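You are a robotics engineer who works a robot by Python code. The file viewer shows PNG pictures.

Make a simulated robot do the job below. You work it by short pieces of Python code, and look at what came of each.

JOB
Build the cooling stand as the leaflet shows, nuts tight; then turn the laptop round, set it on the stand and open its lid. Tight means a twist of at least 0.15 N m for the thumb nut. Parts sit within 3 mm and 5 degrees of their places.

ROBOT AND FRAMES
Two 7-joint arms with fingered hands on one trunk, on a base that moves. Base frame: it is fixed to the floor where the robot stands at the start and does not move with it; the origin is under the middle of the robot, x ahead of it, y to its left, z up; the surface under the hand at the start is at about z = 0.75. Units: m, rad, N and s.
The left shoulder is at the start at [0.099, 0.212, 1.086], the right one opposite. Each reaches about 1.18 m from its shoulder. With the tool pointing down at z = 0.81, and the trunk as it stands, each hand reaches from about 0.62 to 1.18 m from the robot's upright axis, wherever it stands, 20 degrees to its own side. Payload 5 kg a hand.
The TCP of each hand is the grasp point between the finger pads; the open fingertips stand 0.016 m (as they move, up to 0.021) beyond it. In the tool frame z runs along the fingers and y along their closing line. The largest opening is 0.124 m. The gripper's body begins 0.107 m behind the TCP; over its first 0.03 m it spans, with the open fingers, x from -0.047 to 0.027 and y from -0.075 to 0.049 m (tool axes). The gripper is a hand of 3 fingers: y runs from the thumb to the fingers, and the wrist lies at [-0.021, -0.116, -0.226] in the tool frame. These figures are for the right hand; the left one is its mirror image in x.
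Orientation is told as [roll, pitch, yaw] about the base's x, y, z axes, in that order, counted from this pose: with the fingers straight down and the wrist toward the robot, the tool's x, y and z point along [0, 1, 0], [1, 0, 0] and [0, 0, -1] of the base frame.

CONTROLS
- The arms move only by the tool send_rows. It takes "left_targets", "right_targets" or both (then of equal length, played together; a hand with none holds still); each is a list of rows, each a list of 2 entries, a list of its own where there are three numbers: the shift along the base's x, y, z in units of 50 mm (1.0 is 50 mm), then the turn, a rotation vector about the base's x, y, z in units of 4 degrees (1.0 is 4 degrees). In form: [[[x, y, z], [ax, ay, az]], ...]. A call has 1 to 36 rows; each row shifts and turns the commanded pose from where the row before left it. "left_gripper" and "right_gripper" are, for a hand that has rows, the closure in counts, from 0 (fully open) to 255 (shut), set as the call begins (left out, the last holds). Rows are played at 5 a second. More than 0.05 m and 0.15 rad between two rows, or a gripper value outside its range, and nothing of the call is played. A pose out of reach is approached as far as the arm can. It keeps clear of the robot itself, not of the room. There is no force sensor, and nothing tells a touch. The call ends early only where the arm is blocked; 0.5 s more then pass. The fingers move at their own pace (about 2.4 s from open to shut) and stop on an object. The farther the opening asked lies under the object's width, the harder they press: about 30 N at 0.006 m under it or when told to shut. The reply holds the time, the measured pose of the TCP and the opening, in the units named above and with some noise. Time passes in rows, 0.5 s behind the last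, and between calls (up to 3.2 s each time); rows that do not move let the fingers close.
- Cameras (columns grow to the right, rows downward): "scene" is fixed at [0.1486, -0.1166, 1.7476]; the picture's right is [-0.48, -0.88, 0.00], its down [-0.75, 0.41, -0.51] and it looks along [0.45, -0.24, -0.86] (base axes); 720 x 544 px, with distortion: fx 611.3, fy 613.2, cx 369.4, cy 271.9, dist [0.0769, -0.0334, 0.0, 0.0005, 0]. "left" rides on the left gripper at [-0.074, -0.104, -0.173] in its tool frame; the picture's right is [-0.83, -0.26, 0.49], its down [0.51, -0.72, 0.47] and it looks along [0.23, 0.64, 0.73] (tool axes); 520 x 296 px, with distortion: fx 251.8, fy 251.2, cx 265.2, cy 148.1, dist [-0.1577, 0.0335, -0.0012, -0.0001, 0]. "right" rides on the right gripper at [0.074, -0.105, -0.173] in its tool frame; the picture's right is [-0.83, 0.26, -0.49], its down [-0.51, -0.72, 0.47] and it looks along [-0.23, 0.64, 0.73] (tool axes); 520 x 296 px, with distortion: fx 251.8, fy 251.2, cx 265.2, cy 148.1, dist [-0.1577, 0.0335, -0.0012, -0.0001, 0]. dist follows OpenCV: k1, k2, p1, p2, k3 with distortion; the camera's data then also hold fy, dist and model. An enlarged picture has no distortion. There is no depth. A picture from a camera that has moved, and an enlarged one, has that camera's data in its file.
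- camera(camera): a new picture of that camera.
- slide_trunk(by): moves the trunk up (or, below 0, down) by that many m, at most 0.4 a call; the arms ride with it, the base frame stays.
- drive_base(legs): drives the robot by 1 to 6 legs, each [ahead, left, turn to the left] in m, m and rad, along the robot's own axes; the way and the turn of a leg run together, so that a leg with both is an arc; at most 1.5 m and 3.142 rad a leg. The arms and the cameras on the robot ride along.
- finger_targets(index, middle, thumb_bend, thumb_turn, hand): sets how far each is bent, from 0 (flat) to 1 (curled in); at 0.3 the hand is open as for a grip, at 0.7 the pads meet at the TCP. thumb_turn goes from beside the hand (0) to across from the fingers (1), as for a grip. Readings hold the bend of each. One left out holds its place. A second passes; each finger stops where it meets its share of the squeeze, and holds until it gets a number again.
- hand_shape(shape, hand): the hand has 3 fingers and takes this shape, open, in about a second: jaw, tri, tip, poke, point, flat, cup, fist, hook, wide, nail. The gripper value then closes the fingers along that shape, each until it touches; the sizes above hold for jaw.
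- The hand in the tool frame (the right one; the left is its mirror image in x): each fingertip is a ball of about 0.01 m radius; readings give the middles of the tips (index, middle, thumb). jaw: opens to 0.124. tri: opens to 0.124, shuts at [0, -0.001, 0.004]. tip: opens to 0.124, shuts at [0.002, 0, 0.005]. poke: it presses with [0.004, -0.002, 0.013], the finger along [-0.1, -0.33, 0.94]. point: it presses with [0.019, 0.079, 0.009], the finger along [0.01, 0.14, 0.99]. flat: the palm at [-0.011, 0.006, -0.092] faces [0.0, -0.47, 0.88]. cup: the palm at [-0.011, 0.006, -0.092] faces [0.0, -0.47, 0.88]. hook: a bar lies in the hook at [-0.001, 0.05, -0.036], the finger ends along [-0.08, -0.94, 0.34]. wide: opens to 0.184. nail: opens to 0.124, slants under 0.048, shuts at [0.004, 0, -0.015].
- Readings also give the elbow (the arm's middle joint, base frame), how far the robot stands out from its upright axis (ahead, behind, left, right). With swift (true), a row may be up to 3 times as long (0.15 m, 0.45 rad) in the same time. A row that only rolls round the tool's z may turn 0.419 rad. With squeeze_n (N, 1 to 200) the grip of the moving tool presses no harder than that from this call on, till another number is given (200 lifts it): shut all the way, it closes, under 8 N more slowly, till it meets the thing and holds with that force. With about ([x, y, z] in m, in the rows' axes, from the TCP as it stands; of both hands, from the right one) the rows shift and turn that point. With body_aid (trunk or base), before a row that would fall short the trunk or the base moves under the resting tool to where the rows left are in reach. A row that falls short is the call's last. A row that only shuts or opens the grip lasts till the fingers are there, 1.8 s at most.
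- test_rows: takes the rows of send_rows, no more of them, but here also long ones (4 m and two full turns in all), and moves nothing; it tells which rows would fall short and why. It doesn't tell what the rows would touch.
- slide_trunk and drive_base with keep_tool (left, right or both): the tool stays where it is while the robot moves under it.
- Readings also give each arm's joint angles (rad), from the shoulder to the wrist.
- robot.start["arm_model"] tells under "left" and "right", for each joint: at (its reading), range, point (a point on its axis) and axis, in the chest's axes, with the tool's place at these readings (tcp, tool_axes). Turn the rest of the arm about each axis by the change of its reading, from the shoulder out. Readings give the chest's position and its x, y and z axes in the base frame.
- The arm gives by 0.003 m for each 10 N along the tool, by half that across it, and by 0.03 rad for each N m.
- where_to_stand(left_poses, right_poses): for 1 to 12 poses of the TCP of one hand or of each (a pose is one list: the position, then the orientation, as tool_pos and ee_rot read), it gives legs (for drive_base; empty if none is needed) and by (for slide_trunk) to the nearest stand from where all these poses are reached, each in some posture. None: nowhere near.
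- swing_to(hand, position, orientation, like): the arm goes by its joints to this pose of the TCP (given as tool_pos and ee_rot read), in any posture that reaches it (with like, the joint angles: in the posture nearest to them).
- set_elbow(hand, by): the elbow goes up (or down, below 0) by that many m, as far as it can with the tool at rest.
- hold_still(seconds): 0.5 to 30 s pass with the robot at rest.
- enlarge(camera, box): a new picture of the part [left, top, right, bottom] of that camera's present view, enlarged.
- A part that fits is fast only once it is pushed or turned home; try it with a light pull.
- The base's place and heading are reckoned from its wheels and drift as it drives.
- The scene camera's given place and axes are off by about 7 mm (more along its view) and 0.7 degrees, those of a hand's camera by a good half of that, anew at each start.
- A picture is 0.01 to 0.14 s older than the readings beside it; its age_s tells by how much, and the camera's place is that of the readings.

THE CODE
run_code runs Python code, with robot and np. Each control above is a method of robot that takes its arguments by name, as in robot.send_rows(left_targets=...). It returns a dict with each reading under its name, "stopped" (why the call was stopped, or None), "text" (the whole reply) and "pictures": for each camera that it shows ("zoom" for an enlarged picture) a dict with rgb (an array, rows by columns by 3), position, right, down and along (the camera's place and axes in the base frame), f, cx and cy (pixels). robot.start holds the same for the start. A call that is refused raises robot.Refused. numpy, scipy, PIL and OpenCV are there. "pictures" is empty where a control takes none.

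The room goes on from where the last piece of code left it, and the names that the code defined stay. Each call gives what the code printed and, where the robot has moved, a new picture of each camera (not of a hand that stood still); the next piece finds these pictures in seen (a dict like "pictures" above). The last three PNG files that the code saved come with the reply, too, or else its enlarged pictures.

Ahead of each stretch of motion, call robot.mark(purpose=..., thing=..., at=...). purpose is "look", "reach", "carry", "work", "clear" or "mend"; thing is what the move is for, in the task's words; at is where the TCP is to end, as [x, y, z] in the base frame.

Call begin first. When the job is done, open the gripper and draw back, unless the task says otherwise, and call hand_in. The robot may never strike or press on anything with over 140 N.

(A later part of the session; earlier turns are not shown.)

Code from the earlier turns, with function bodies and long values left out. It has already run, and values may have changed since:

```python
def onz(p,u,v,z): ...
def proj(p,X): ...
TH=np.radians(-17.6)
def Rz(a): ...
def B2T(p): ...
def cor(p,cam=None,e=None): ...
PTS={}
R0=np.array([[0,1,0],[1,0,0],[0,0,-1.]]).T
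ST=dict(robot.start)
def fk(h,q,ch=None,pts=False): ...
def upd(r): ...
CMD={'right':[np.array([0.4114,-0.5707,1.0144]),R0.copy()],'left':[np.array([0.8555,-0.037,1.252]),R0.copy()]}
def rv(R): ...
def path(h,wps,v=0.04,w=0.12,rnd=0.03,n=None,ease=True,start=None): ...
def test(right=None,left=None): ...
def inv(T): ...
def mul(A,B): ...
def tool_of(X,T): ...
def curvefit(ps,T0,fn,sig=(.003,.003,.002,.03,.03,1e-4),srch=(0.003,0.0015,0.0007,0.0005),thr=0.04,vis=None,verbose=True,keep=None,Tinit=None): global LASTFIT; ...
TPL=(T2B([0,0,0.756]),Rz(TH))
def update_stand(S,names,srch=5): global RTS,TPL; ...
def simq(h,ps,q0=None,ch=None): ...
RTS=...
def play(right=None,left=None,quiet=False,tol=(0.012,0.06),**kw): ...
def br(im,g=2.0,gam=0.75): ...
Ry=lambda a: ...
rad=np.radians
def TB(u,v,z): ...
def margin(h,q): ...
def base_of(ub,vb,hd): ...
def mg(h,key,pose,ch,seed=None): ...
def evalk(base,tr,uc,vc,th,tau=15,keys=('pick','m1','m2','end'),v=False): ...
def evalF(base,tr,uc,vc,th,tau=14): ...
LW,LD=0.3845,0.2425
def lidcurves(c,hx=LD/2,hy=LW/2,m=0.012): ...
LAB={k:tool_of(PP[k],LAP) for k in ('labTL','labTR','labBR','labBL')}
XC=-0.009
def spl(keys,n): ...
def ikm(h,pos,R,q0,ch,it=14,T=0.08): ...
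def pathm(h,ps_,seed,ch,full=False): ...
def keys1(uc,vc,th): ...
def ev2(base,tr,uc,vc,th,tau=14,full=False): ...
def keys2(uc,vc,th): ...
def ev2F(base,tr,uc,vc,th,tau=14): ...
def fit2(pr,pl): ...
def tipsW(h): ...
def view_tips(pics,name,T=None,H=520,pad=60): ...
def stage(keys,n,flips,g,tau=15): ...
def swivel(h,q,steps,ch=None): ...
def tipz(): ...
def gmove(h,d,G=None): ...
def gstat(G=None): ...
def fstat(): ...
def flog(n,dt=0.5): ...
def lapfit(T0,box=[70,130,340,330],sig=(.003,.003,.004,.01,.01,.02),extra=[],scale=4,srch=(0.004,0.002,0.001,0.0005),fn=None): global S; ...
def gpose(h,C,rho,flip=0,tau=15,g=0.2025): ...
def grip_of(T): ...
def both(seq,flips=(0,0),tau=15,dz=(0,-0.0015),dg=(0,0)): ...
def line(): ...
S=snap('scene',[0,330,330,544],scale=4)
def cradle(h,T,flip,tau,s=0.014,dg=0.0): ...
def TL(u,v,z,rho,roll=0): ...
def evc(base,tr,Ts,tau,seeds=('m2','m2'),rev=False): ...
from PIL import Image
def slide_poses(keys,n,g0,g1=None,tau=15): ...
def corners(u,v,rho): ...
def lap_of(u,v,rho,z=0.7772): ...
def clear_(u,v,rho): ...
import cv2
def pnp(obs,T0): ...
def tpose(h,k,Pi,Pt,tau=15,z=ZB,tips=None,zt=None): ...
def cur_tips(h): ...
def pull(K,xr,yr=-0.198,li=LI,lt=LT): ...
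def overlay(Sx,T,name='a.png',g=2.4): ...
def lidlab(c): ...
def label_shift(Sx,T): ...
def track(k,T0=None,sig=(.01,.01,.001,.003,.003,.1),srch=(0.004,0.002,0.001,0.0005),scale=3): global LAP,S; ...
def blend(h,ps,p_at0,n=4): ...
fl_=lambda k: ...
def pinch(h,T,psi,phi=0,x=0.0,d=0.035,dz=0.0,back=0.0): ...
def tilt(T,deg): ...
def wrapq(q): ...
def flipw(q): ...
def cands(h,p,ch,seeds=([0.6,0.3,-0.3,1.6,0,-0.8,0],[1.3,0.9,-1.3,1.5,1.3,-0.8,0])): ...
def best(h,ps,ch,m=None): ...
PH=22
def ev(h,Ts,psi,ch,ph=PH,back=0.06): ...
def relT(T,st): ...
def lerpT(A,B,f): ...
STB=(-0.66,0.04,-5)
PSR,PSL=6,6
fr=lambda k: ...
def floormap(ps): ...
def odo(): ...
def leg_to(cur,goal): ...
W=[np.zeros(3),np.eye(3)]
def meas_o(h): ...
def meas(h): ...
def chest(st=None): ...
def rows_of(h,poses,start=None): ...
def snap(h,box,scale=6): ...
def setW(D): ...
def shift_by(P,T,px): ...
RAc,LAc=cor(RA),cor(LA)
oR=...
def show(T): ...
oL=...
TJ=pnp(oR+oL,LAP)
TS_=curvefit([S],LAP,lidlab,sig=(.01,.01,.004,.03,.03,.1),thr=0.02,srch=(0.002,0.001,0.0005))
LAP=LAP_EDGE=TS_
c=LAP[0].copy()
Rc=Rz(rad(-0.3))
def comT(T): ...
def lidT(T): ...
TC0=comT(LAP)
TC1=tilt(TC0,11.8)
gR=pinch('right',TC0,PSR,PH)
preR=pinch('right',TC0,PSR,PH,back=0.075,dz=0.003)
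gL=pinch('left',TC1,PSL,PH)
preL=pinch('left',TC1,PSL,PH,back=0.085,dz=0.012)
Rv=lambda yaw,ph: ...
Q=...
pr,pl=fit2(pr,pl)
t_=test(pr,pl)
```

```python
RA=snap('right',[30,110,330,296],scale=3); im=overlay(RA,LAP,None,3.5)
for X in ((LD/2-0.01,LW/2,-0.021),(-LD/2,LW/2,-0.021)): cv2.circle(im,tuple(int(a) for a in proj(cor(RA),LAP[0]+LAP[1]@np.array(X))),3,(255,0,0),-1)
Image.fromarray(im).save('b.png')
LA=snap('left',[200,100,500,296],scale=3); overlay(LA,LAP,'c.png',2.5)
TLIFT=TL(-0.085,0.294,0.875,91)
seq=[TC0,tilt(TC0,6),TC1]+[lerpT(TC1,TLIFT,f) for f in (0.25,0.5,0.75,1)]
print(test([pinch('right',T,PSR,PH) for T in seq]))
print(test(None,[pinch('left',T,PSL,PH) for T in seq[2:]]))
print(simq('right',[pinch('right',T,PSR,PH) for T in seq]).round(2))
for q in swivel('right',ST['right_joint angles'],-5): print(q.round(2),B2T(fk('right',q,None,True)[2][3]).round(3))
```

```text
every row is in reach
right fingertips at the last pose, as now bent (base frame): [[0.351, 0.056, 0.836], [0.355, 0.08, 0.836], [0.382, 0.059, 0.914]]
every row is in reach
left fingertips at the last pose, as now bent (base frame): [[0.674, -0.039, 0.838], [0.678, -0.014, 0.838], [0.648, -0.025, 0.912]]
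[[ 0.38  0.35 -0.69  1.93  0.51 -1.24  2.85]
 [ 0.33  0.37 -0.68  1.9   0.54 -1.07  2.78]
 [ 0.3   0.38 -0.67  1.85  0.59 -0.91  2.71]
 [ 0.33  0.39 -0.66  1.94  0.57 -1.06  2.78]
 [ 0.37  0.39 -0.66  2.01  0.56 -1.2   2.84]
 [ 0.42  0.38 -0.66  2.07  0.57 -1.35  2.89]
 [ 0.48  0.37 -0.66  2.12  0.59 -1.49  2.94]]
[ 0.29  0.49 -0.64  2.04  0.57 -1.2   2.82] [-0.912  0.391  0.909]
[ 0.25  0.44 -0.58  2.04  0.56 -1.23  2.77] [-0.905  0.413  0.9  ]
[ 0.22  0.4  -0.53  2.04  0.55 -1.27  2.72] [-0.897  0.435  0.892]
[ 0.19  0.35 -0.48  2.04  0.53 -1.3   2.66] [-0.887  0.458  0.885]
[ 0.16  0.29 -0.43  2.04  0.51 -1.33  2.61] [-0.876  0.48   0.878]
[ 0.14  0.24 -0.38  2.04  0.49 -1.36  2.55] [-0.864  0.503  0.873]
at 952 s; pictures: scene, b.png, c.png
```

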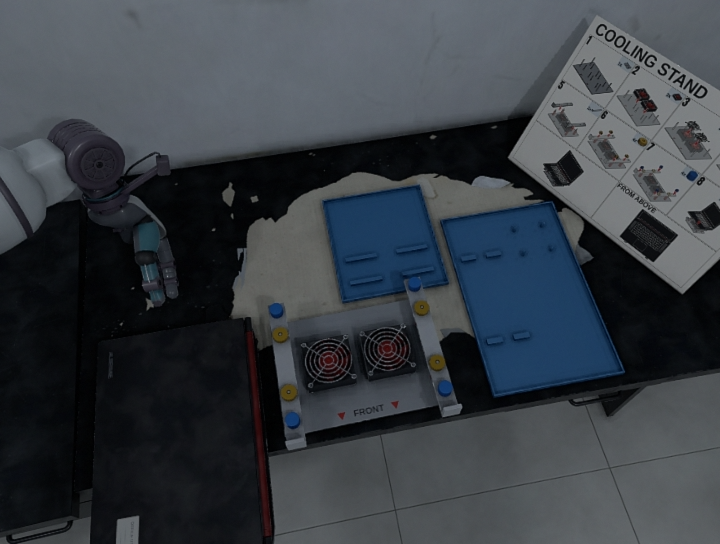

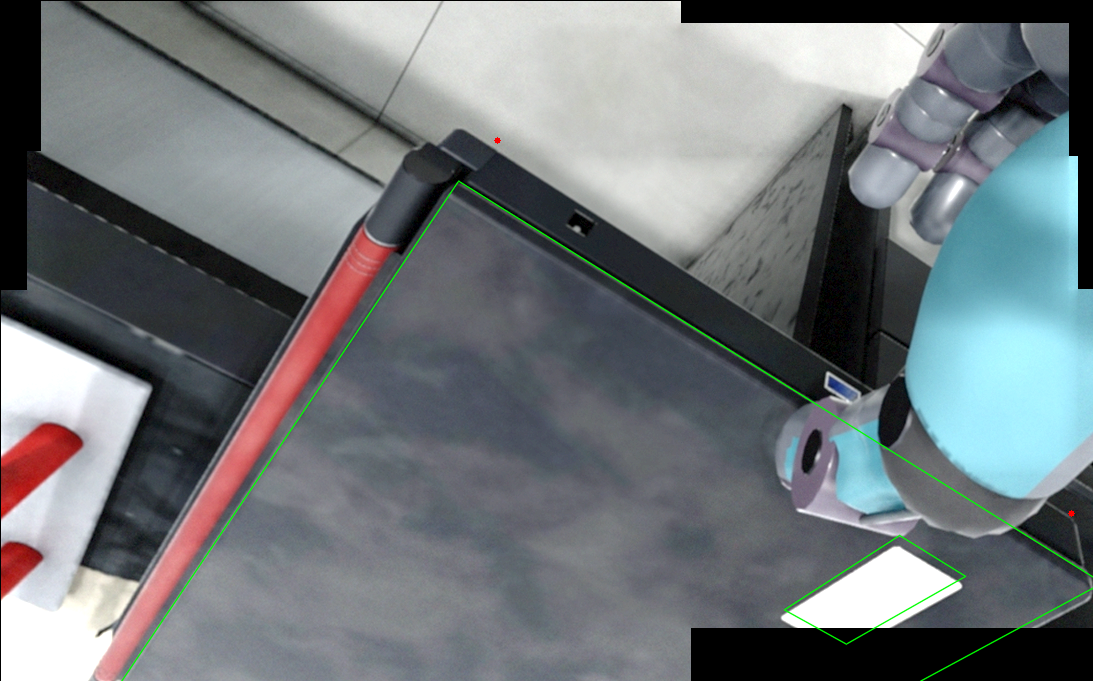

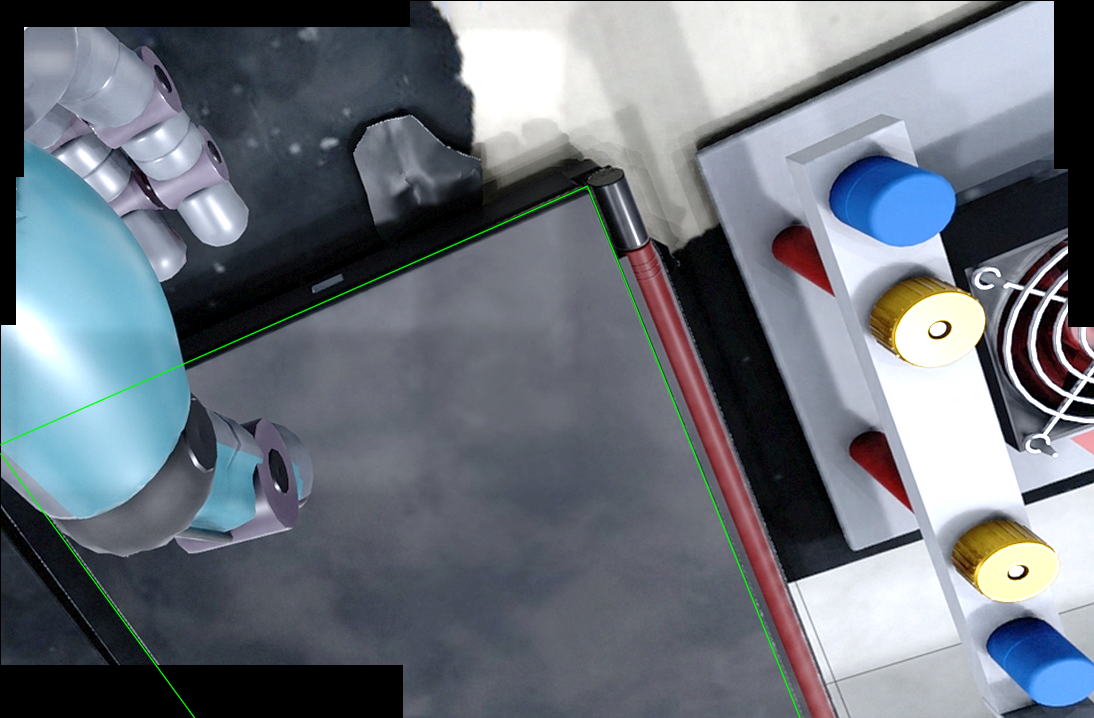

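```python
gR=pinch('right',TC0,PSR,PH,d=0.037,dz=0.001)
pr=path('right',[gR],v=0.02)
robot.mark(purpose='reach',thing='laptop',at=[float(x) for x in gR[0]])
play(pr,quiet=True)
def hstat(T=None):
    for h in ('left','right'):
        p,R=meas(h); print(h,'err',(1000*Rz(TH).T@(p-CMD[h][0])).round(1),'mrad',(1000*Rz(TH).T@rv(R@CMD[h][1].T)).round(1),'w',ST[h+'_grip_width'],'tips',(1000*np.array(ST[h+'_fingertips'])).round(1).tolist(),'q7',ST[h+'_joint angles'][6])
        if T is not None: print('   in laptop',[(1000*tool_of(p+R@np.array(t),T)).round(1).tolist() for t in ST[h+'_fingertips']])
    print('t',ST['time_s'])
hstat(TC0)
play([gR],quiet=True,right_gripper=255,squeeze_n=200)
hstat(TC0)
```

```text
left err [-2.1 -1.6  1.5] mrad [-3.2 -3.4  0.3] w 0.0585 tips [[-9.2, 39.0, 5.1], [16.0, 39.3, 5.5], [0.8, -39.5, 3.5]] q7 1.073
   in laptop [[-0.8, -247.6, 36.0], [24.3, -244.9, 34.9], [6.4, -204.2, 101.8]]
right err [-0.8  1.   2. ] mrad [ 0.1  3.3 -2.2] w 0.0623 tips [[7.7, 40.5, 5.0], [-16.0, 40.7, 4.7], [0.6, -43.8, 3.8]] q7 2.693
   in laptop [[-7.8, 165.9, -36.4], [15.8, 168.6, -36.4], [2.4, 136.0, 42.2]]
t 953.9
left err [-2.2 -1.6  1.6] mrad [-3.2 -3.4  0.3] w 0.0585 tips [[-9.2, 39.0, 5.1], [16.0, 39.3, 5.5], [0.8, -39.5, 3.5]] q7 1.073
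   in laptop [[-0.8, -247.5, 36.1], [24.2, -244.8, 35.0], [6.4, -204.1, 101.9]]
right err [-0.5  1.3  1.9] mrad [ 2.9 -3.5  0.4] w 0.021 tips [[9.2, 18.2, 5.8], [-16.0, 19.1, 4.9], [-0.4, -21.7, 3.5]] q7 2.691
   in laptop [[-8.0, 156.1, -16.1], [17.0, 159.9, -16.6], [2.8, 144.5, 21.8]]
t 956.6
at 957 s; pictures: scene, right
```

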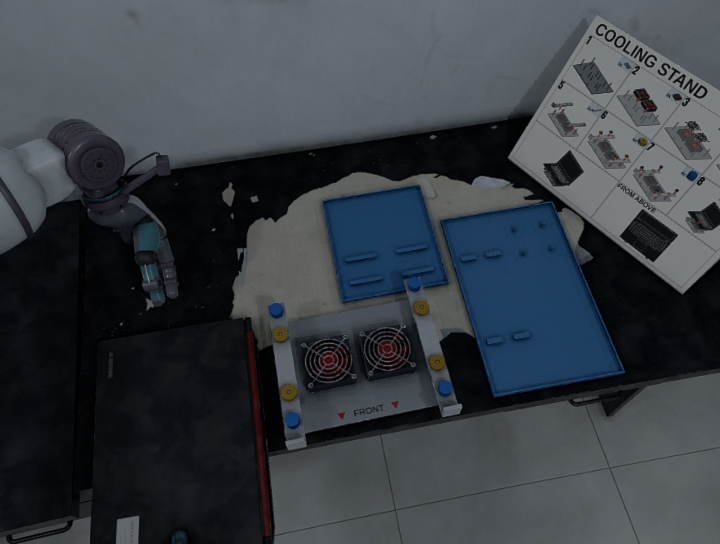

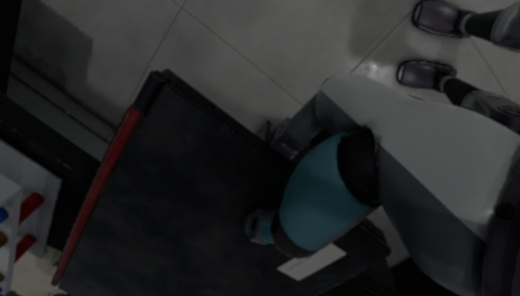

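```python
relR=mul(inv(TC0),tuple(CMD['right']))
pr=[mul(tilt(TC0,a),relR) for a in spl([(0,0),(1,12.5)],10)[:,0]]
robot.mark(purpose='work',thing='laptop',at=[float(x) for x in pr[-1][0]])
play(pr,quiet=True); TC1=tilt(TC0,12.5)
hstat(TC1)
track(None,T0=lidT(TC1),sig=(.004,.004,.006,.05,.05,.03),srch=(0.008,0.004,0.002,0.001,0.0005)); show(LAP); show(lidT(TC1))
LA=snap('left',[200,100,500,296],scale=3); overlay(LA,LAP,'c.png',2.5)
```

```text
left err [-1.1 -0.   1.1] mrad [-3.2 -3.4  0.3] w 0.0585 tips [[-9.2, 39.0, 5.1], [16.0, 39.3, 5.5], [0.8, -39.5, 3.5]] q7 1.073
   in laptop [[0.6, -251.6, -28.2], [25.7, -248.7, -28.7], [7.9, -223.5, 45.4]]
right err [-2.5  2.5  3.8] mrad [  2.9 -10.7   2.7] w 0.0198 tips [[8.7, 15.3, 4.2], [-14.7, 15.8, 4.2], [1.1, -25.1, 3.5]] q7 2.522
   in laptop [[-6.3, 157.5, -10.6], [16.9, 160.2, -11.0], [2.6, 144.4, 27.3]]
t 959.0
no label
fit T [-0.0835  0.3033  0.7783] rot deg [-7.96 -8.4  89.43] n [249] med res px 0.25
laptop [-0.0836  0.2943  0.7783] 89.73
[-0.0836  0.2943  0.7783] 89.73 [-10.43  -0.31  -0.03]
[-0.0849  0.2943  0.781 ] 89.79 [-13.71  -0.24  -0.03]
at 959 s; pictures: scene, right, a.png, c.png
```

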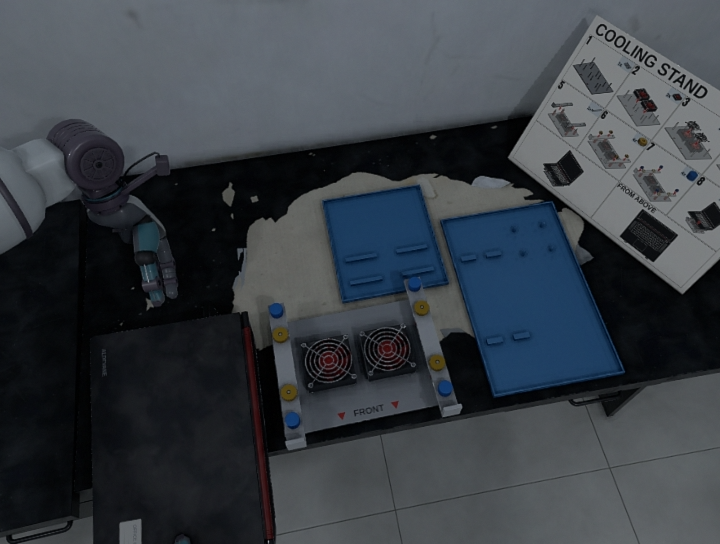

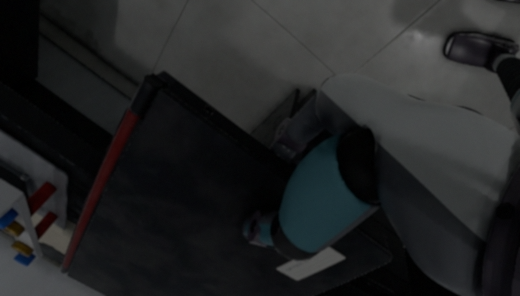

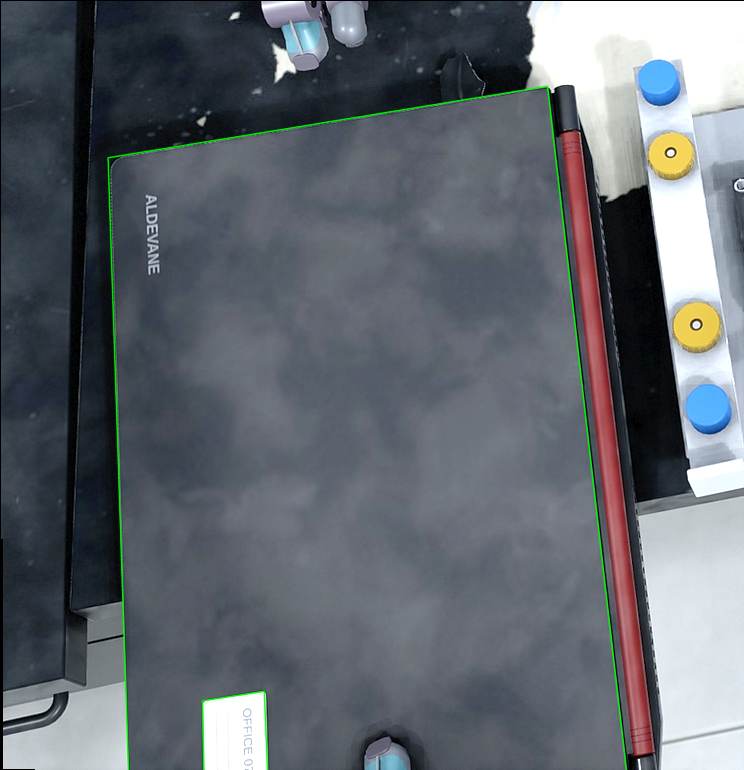

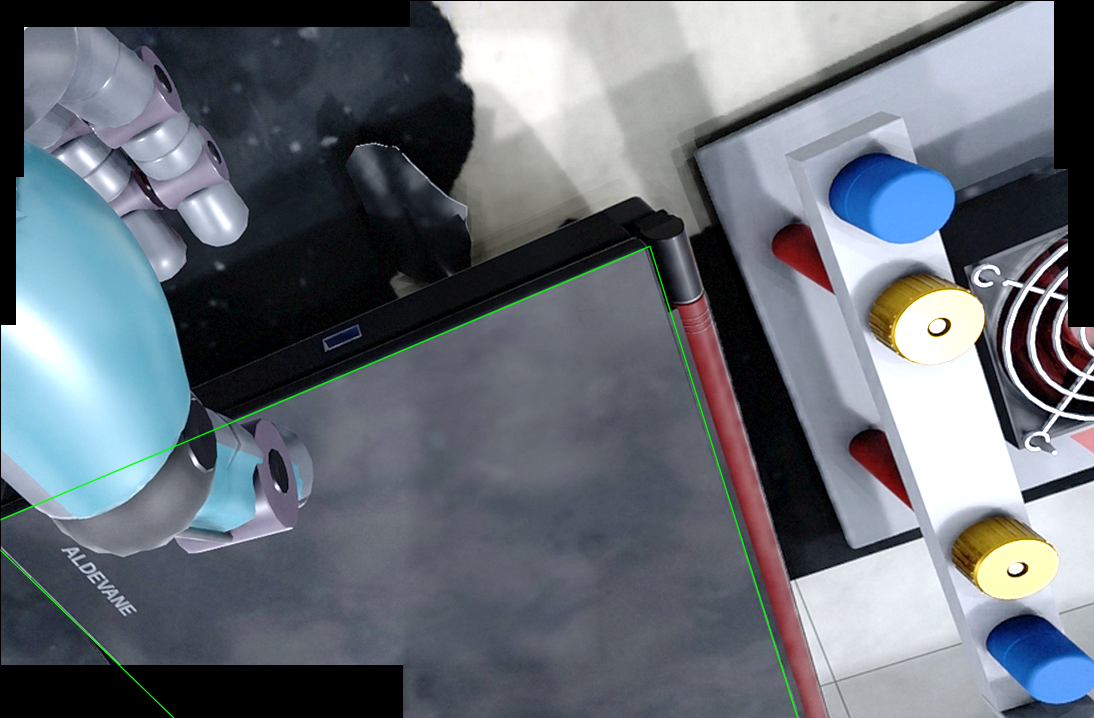

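```python
TCm=comT(LAP); TC2=tilt(TCm,3.0)
gL=pinch('left',TC2,PSL,PH,d=0.037,dz=0.0015); mid=pinch('left',TC2,PSL,PH,d=0.037,back=0.06,dz=0.002)
print(B2T(gL[0]),B2T(mid[0]),B2T(CMD['left'][0]))
pr=[mul(tilt(TC0,12.5+a),relR) for a in spl([(0,0),(1,3)],3)[:,0]]
pl=path('left',[mid],n=5); pr,pl=fit2(pr,pl)
robot.mark(purpose='reach',thing='laptop',at=[float(x) for x in gL[0]])
play(pr,pl,quiet=True,left_gripper=158); TC1=tilt(TC0,15.5)
track(None,T0=lidT(TC2),sig=(.004,.004,.006,.05,.05,.03),srch=(0.005,0.002,0.001,0.0005)); show(LAP); TC2=comT(LAP); hstat(TC2)
LA=snap('left',[200,100,500,296],scale=3); overlay(LA,LAP,'c.png',2.5)
```

```text
[0.0681 0.2934 0.8075] [0.126  0.2994 0.8218] [0.1507 0.3021 0.8365]
no label
fit T [-0.0853  0.3031  0.7811] rot deg [-10.43 -10.56  89.26] n [245] med res px 0.25
laptop [-0.0854  0.2941  0.7811] 89.72
[-0.0854  0.2941  0.7811] 89.72 [-13.38  -0.12  -0.01]
left err [-0.3 -1.6  1.2] mrad [ 3.2 -1.6 -0.5] w 0.0481 tips [[-9.2, 32.3, 5.3], [14.8, 32.4, 4.1], [0.2, -34.2, 2.8]] q7 1.127
   in laptop [[-3.4, -223.2, -29.5], [20.6, -221.9, -29.0], [3.2, -199.6, 33.1]]
right err [-0.6  1.9  4.2] mrad [ 0.5 -8.4  6.9] w 0.0198 tips [[8.7, 15.3, 4.2], [-14.7, 15.8, 4.2], [-0.8, -25.0, 2.8]] q7 2.477
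   in laptop [[-6.8, 154.6, -17.7], [16.5, 157.4, -18.3], [4.0, 144.5, 21.0]]
t 961.0
at 961 s; pictures: scene, right, left, a.png, c.png
```

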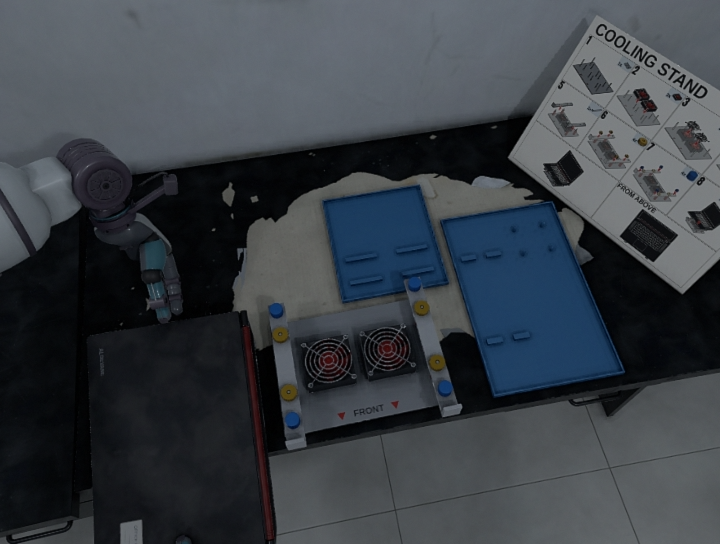

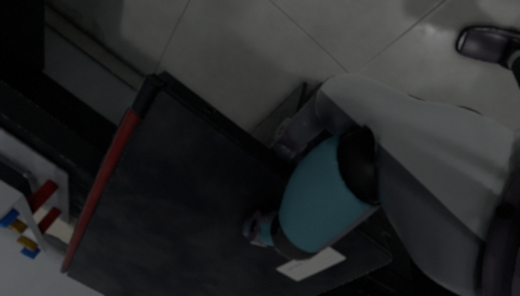

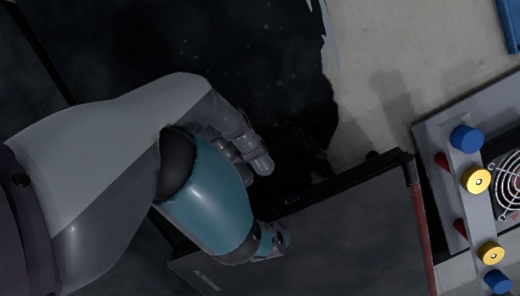

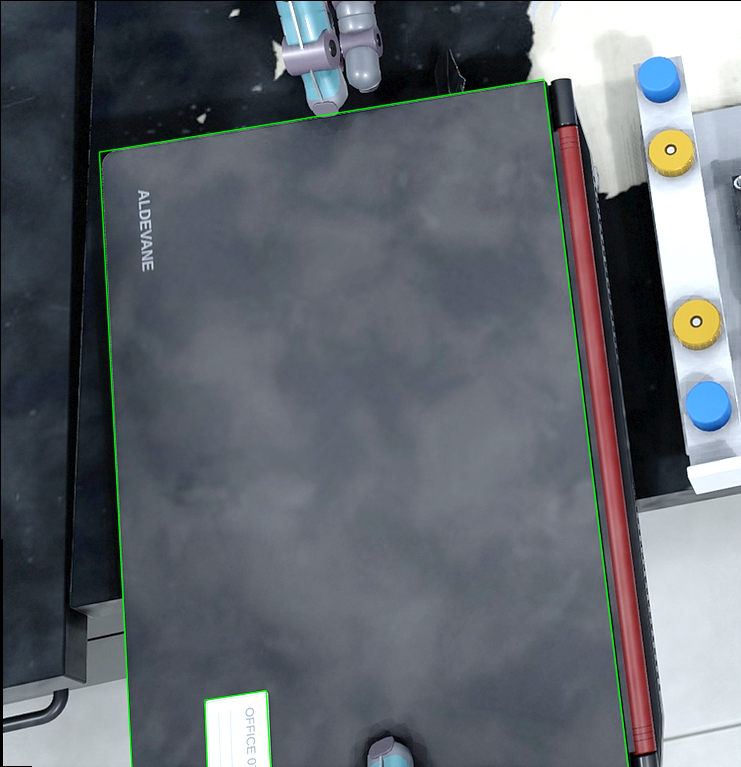

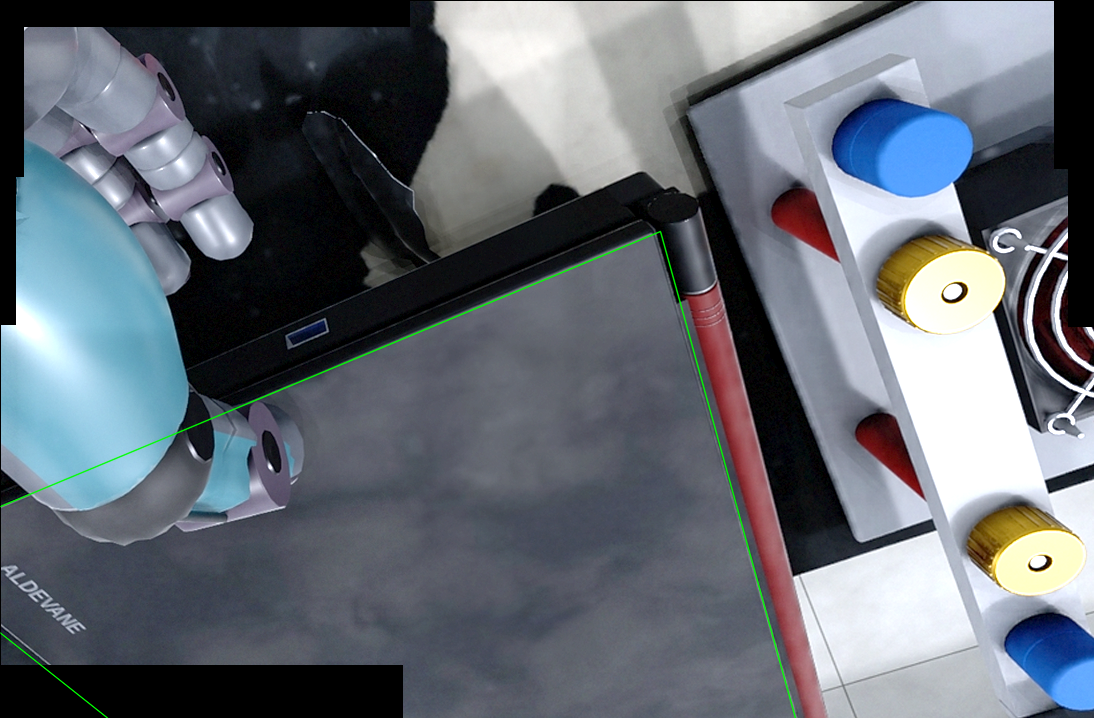

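```python
gL=pinch('left',TC2,PSL,PH,d=0.038,dz=-0.0005,x=-0.004)
play(None,path('left',[gL],v=0.018),quiet=True); hstat(TC2)
play(None,[gL],quiet=True,left_gripper=255,squeeze_n=200)
track(None,T0=LAP,sig=(.004,.004,.006,.05,.05,.03),srch=(0.004,0.002,0.001,0.0005)); show(LAP); TC2=comT(LAP); hstat(TC2)
```

```text
left err [-0.4 -1.7  0.3] mrad [-2.5 -4.2  2. ] w 0.0481 tips [[-9.2, 32.3, 5.3], [14.8, 32.4, 4.1], [0.2, -34.2, 2.8]] q7 1.262
   in laptop [[-14.2, -162.2, -31.9], [9.8, -160.7, -31.6], [-7.1, -138.4, 30.5]]
right err [-0.5  1.9  4.3] mrad [-1.3 -7.   4.9] w 0.0196 tips [[8.7, 15.3, 4.2], [-14.7, 15.8, 4.2], [1.2, -25.2, 3.3]] q7 2.477
   in laptop [[-6.8, 154.5, -17.6], [16.5, 157.2, -18.2], [2.2, 143.6, 21.1]]
t 962.4
no label
fit T [-0.0856  0.3031  0.7814] rot deg [-10.92 -11.12  89.25] n [236] med res px 0.25
laptop [-0.0857  0.2941  0.7813] 89.76
[-0.0857  0.2941  0.7813] 89.76 [-14.05  -0.16  -0.02]
left err [ 0.1 -2.3  1.1] mrad [-2.4  4.8 -0.8] w 0.022 tips [[-7.5, 19.0, 4.1], [14.7, 18.9, 3.3], [0.6, -21.3, 2.8]] q7 1.257
   in laptop [[-13.5, -158.5, -20.7], [8.6, -156.9, -20.4], [-6.8, -144.5, 17.3]]
right err [-0.8  0.1  5. ] mrad [-1.8 -7.2  5. ] w 0.0195 tips [[8.9, 16.1, 3.9], [-14.7, 15.8, 4.2], [1.4, -23.6, 2.5]] q7 2.477
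   in laptop [[-8.8, 155.2, -16.1], [14.7, 157.4, -16.0], [0.1, 144.5, 21.9]]
t 964.6
at 965 s; pictures: scene, left, a.png
```

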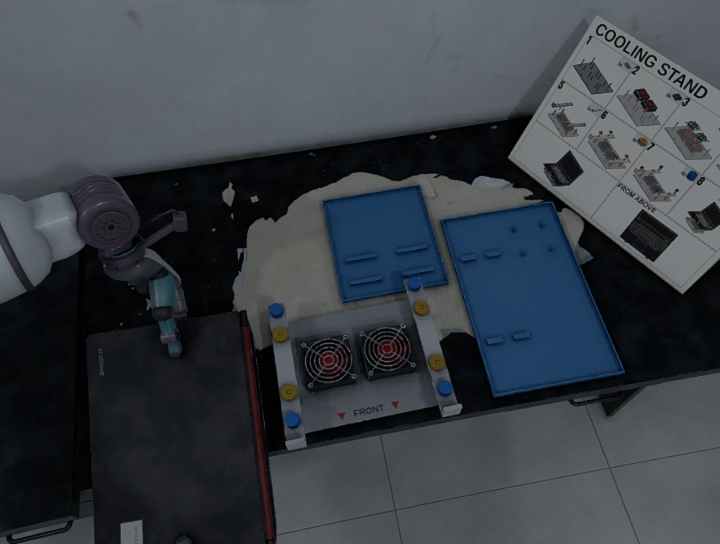

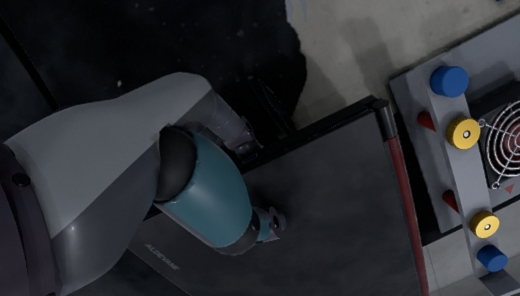

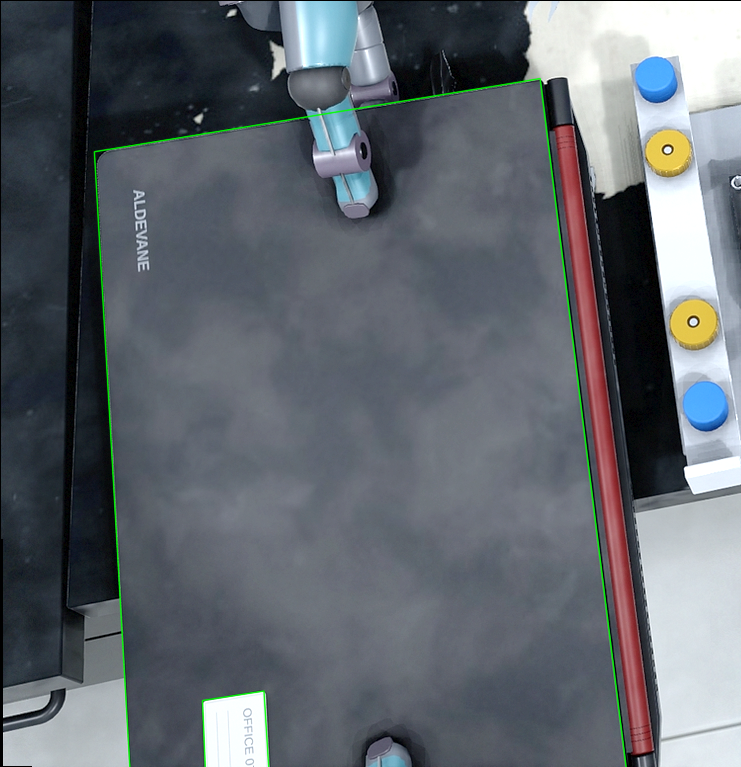

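```python
REL={'right':pinch('right',(np.zeros(3),np.eye(3)),PSR,PH+1,d=0.039,dz=0.0,x=0.0),'left':mul(inv(TC2),tuple(CMD['left']))}
mR=mul(inv(TC2),meas('right')); print(mR[0],REL['right'][0],np.degrees(rv(mR[1]@REL['right'][1].T)),REL['left'][0])
REL['right']=(np.array([mR[0][0],mR[0][1],REL['left'][0][2]]),mul(inv(TC2),tuple(CMD['right']))[1])
def carry(Ts,n0=0,T0=None):
    pr,pl=[[mul(T,REL[h]) for T in Ts] for h in ('right','left')]
    if n0: pr,pl=blend('right',pr,mul(T0,REL['right']),n0),blend('left',pl,mul(T0,REL['left']),n0)
    return pr,pl
TH1=TL(-0.065,0.296,0.812,90)
Ts=[lerpT(TC2,TH1,f) for f in spl([(0,0),(1,1)],14)[:,0]]
pr,pl=carry(Ts,5,TC2); print(test(pr,pl)[:60])
robot.mark(purpose='carry',thing='laptop',at=[float(x) for x in pr[-1][0]])
play(pr,pl,quiet=True,tol=(0.02,0.1)); TCMD=TH1
track(None,T0=lidT(TH1),sig=(.004,.004,.01,.1,.1,.03),srch=(0.01,0.005,0.002,0.001,0.0005)); show(comT(LAP)); hstat(comT(LAP))
```

```text
[0.0003 0.1546 0.0004] [0.     0.1532 0.    ] [-4.0757 -0.1828  0.3278] [-0.0041 -0.1543 -0.0026]
every row is in reach
left fingertips at the last pose, as n
fit T [-0.064   0.3033  0.8155] rot deg [ 0.56 -0.11 90.22] n [258] med res px 0.25
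laptop [-0.064   0.2943  0.8154] 90.22
[-0.064   0.2854  0.8048] 90.22 [ 0.28 -0.43  0.  ]
left err [ 1.  -2.8 -2.7] mrad [ 4.9  5.  -4.3] w 0.021 tips [[-8.8, 19.9, 4.8], [15.0, 20.1, 4.6], [0.6, -19.7, 3.7]] q7 1.016
   in laptop [[-14.4, -158.0, -17.6], [9.3, -155.9, -17.8], [-6.3, -143.8, 19.6]]
right err [1.  0.  0.6] mrad [ 4.1 -2.3  8.1] w 0.0195 tips [[8.3, 21.1, 5.2], [-15.3, 20.9, 6.8], [1.3, -18.0, 1.8]] q7 2.721
   in laptop [[-6.1, 155.6, -17.3], [17.5, 156.6, -17.8], [2.1, 147.0, 20.8]]
t 968.3
at 968 s; pictures: scene, right, left, a.png
```

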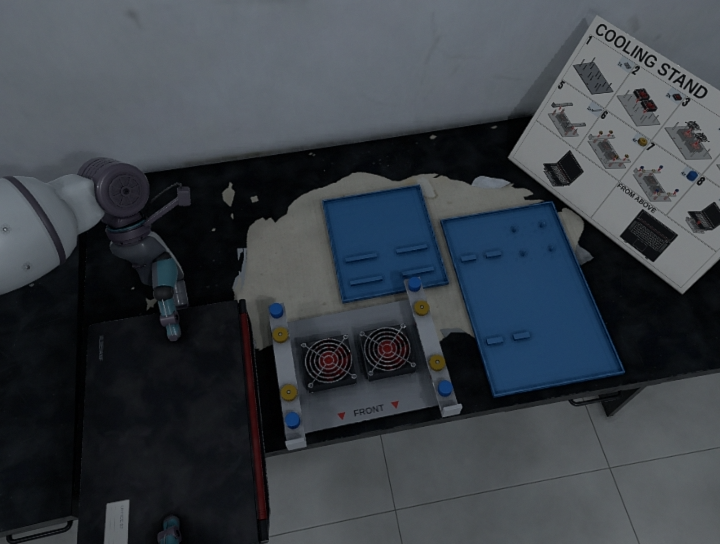

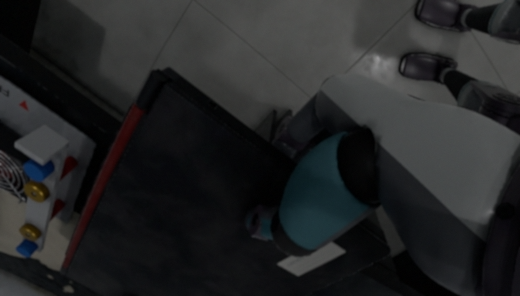

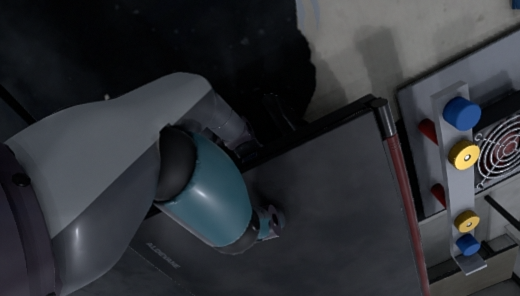

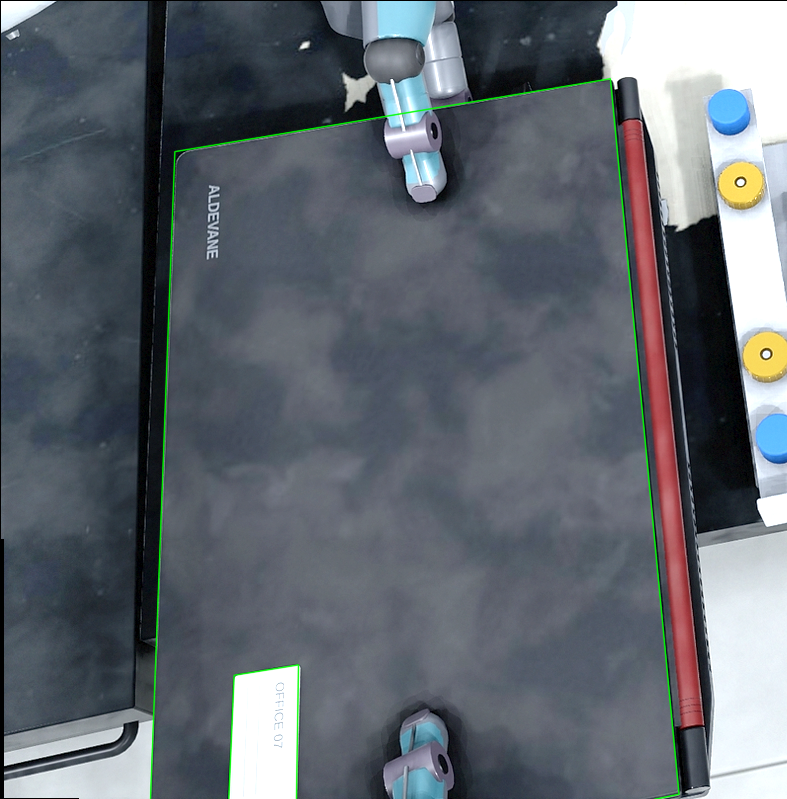

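```python
def stand_now():
    o=odo(); p=W[1]@[o[0],o[1],0]+W[0]; return (p[0],p[1],o[2]+np.arctan2(W[1][1,0],W[1][0,0]))
def at_stand(Trel,b): Rb=Rz(b[2]); return (Rb@Trel[0]+[b[0],b[1],0],Rb@Trel[1])
bA=stand_now(); print(B2T([bA[0],bA[1],0]),np.degrees(bA[2]-TH))
TOV=TL(0.012,0,0.905,181); TOVa=at_stand(relT(TOV,STB),bA); print(B2T(TOVa[0]),np.degrees(np.arctan2(TOVa[1][1,0],TOVa[1][0,0])-TH))
Ts=path('right',[TL(-0.07,0.296,0.89,91.5),TOVa],v=0.016,w=0.06,rnd=0.02,start=TCMD)
pr,pl=carry(Ts); print(len(Ts)); 
down=[at_stand(relT(TL(0,0,z,181),STB),bA) for z in (0.87,0.84)]
pr2,pl2=carry(down); 
print(test(pr+pr2+[pinch('right',down[-1],PSR,PH,back=0.07)],pl+pl2+[pinch('left',down[-1],PSL,PH,back=0.07)]))
print(simq('right',pr+pr2)[::4].round(2)); print(simq('left',pl+pl2)[::4].round(2))
for T in Ts[::2]: c=B2T(T[0]); print(c.round(3),round(np.degrees(np.arctan2(T[1][1,0],T[1][0,0])-TH),1))
```

```text
[-0.6154  0.6947  0.    ] -54.725813072828124
[-0.2115  0.1561  0.905 ] 131.27418692717188
19
every row is in reach
left fingertips at the last pose, as now bent (base frame): [[0.558, 0.026, 0.82], [0.547, 0.046, 0.819], [0.543, 0.027, 0.858]]
right fingertips at the last pose, as now bent (base frame): [[0.145, -0.174, 0.819], [0.134, -0.153, 0.819], [0.151, -0.161, 0.856]]
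[[ 0.33  0.21 -0.54  2.    0.46 -1.4   2.73]
 [ 0.38  0.21 -0.52  2.09  0.51 -1.53  2.76]
 [ 0.48  0.32 -0.42  2.02  0.79 -1.57  2.54]
 [ 0.59  0.42 -0.36  1.84  1.04 -1.63  2.24]
 [ 0.75  0.48 -0.36  1.6   1.19 -1.72  1.92]
 [ 0.74  0.48 -0.39  1.46  1.18 -1.67  1.74]]
[[ 1.18  0.65 -0.91  0.78  1.54 -1.63  1.05]
 [ 1.18  0.72 -0.89  0.96  1.57 -1.68  1.18]
 [ 1.08  0.82 -0.83  1.23  1.62 -1.56  1.49]
 [ 0.96  0.89 -0.8   1.5   1.59 -1.39  1.84]
 [ 0.88  0.92 -0.8   1.73  1.47 -1.23  2.23]
 [ 0.79  0.89 -0.83  1.74  1.37 -1.11  2.31]]
[-0.065  0.296  0.819] 90.1
[-0.067  0.296  0.848] 90.7
[-0.07   0.295  0.878] 91.3
[-0.085  0.281  0.892] 95.7
[-0.107  0.259  0.894] 102.0
[-0.13   0.237  0.896] 108.3
[-0.152  0.215  0.899] 114.7
[-0.175  0.192  0.901] 121.0
[-0.197  0.17   0.904] 127.3
[-0.212  0.156  0.905] 131.3
at 968 s; pictures: scene
```

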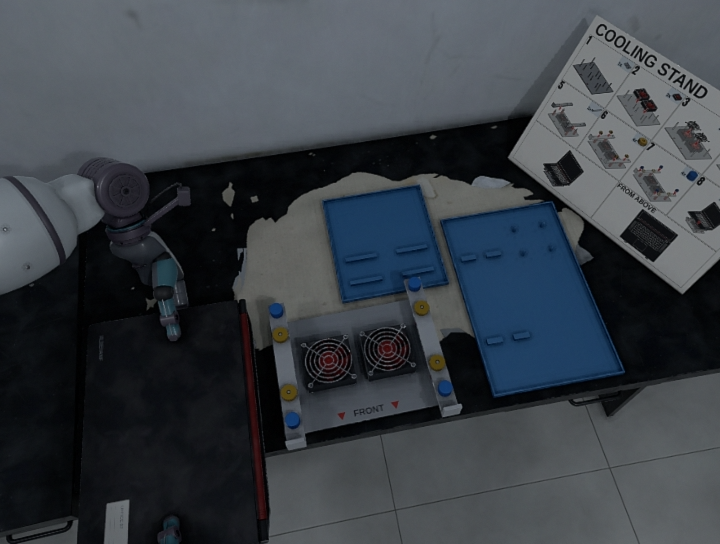

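```python
SS=snap('scene',[255,265,470,455],scale=6)
update_stand(SS,['tBL','tFL','tBR','tFR'])
print(B2T(TPL[0]),np.degrees(np.arctan2(TPL[1][1,0],TPL[1][0,0])-TH),{k:(B2T(T[0]).round(4),round(np.degrees(np.arctan2(T[1][1,0],T[1][0,0])-TH),2)) for k,T in RTS.items()})
Image.fromarray(br(SS['rgb'],2)).save('a.png')
LF2=snap('scene',[590,130,720,290],scale=6); Image.fromarray(br(LF2['rgb'],1.8)).save('b.png')
LF3=snap('scene',[510,100,630,210],scale=6); Image.fromarray(br(LF3['rgb'],1.8)).save('c.png')
```

```text
shift mm [0.06 0.01 0.  ] deg 0.013 res [0.05 0.07 0.08 0.1 ]
[-0.0012 -0.0045  0.756 ] 1.0414097833541756 {'L': (array([-0.0031,  0.1158,  0.8106]), np.float64(1.33)), 'R': (array([ 0.0024, -0.1245,  0.8106]), np.float64(1.71))}
at 968 s; pictures: a.png, b.png, c.png
```

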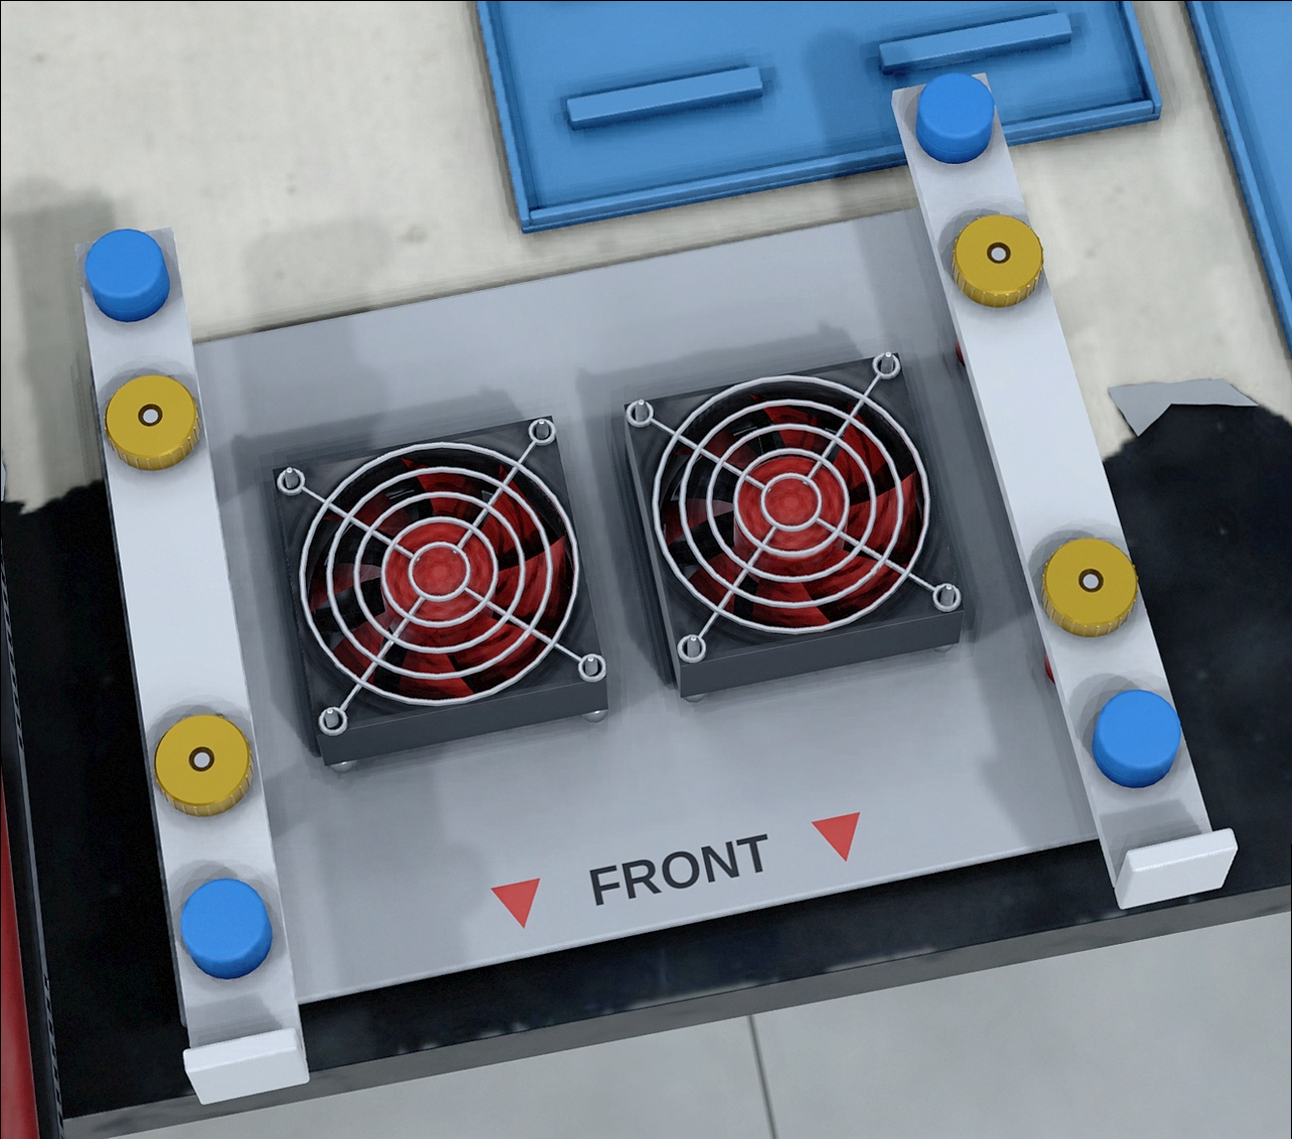

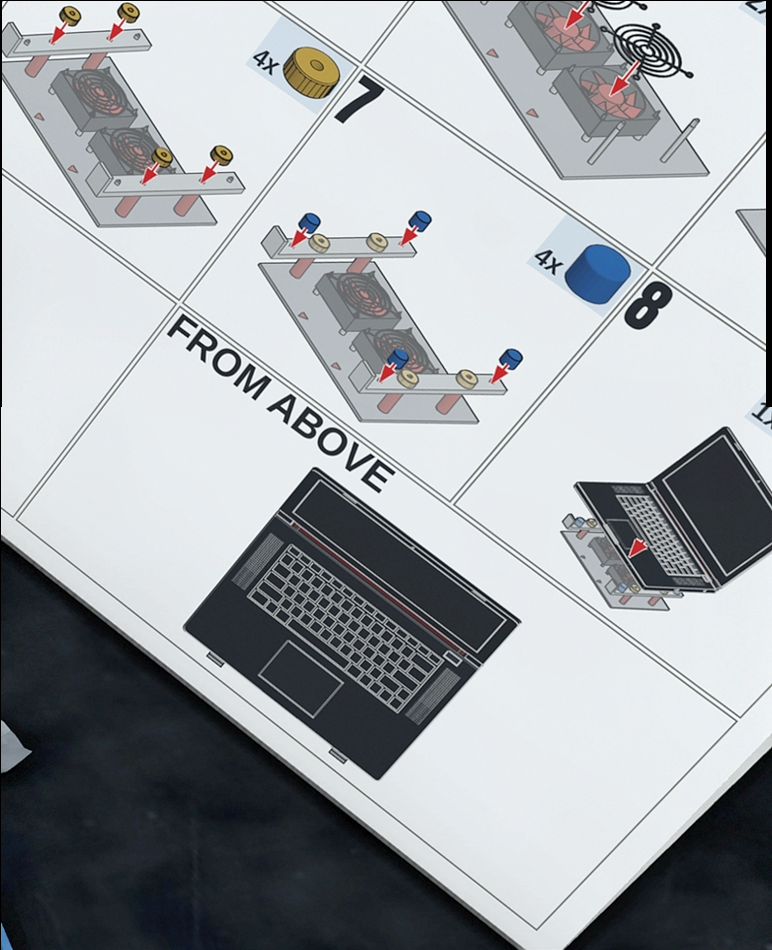

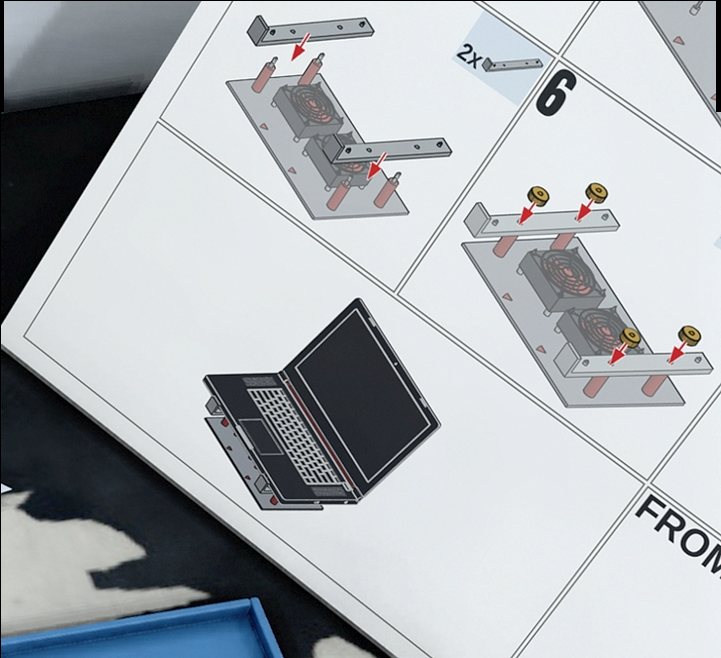

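```python
K_=np.array([[LF2['f'],0,LF2['cx']],[0,LF2['f'],LF2['cy']],[0,0,1]])
src=np.array([(181,303),(738,718),(537,930),(19,519)],np.float32)
H=cv2.getPerspectiveTransform(np.array([(0,0),(1,0),(1,1),(0,1)],np.float32),src); M=np.linalg.inv(K_)@H
a,b=M[:,0],M[:,1]; asp=np.linalg.norm(b)/np.linalg.norm(a); print(asp,np.degrees(np.arccos(a@b/np.linalg.norm(a)/np.linalg.norm(b))))
Wd=3000; Hh=Wd*asp; Hm=cv2.getPerspectiveTransform(src,np.array([(0,0),(Wd,0),(Wd,Hh),(0,Hh)],np.float32))
acc=np.mean([snap('scene',[590,130,720,290],scale=6)['rgb'].astype(float) for _ in range(2)]+[LF2['rgb'].astype(float)],0)
RECT=cv2.warpPerspective(br(acc,1.8,0.6),Hm,(Wd,int(Hh)),flags=cv2.INTER_CUBIC)
Image.fromarray(RECT[100:1500,800:2200]).save('a.png'); print(RECT.shape)
```

```text
0.4383243891121415 90.53215926399649
(1314, 3000, 3)
at 968 s; pictures: a.png
```

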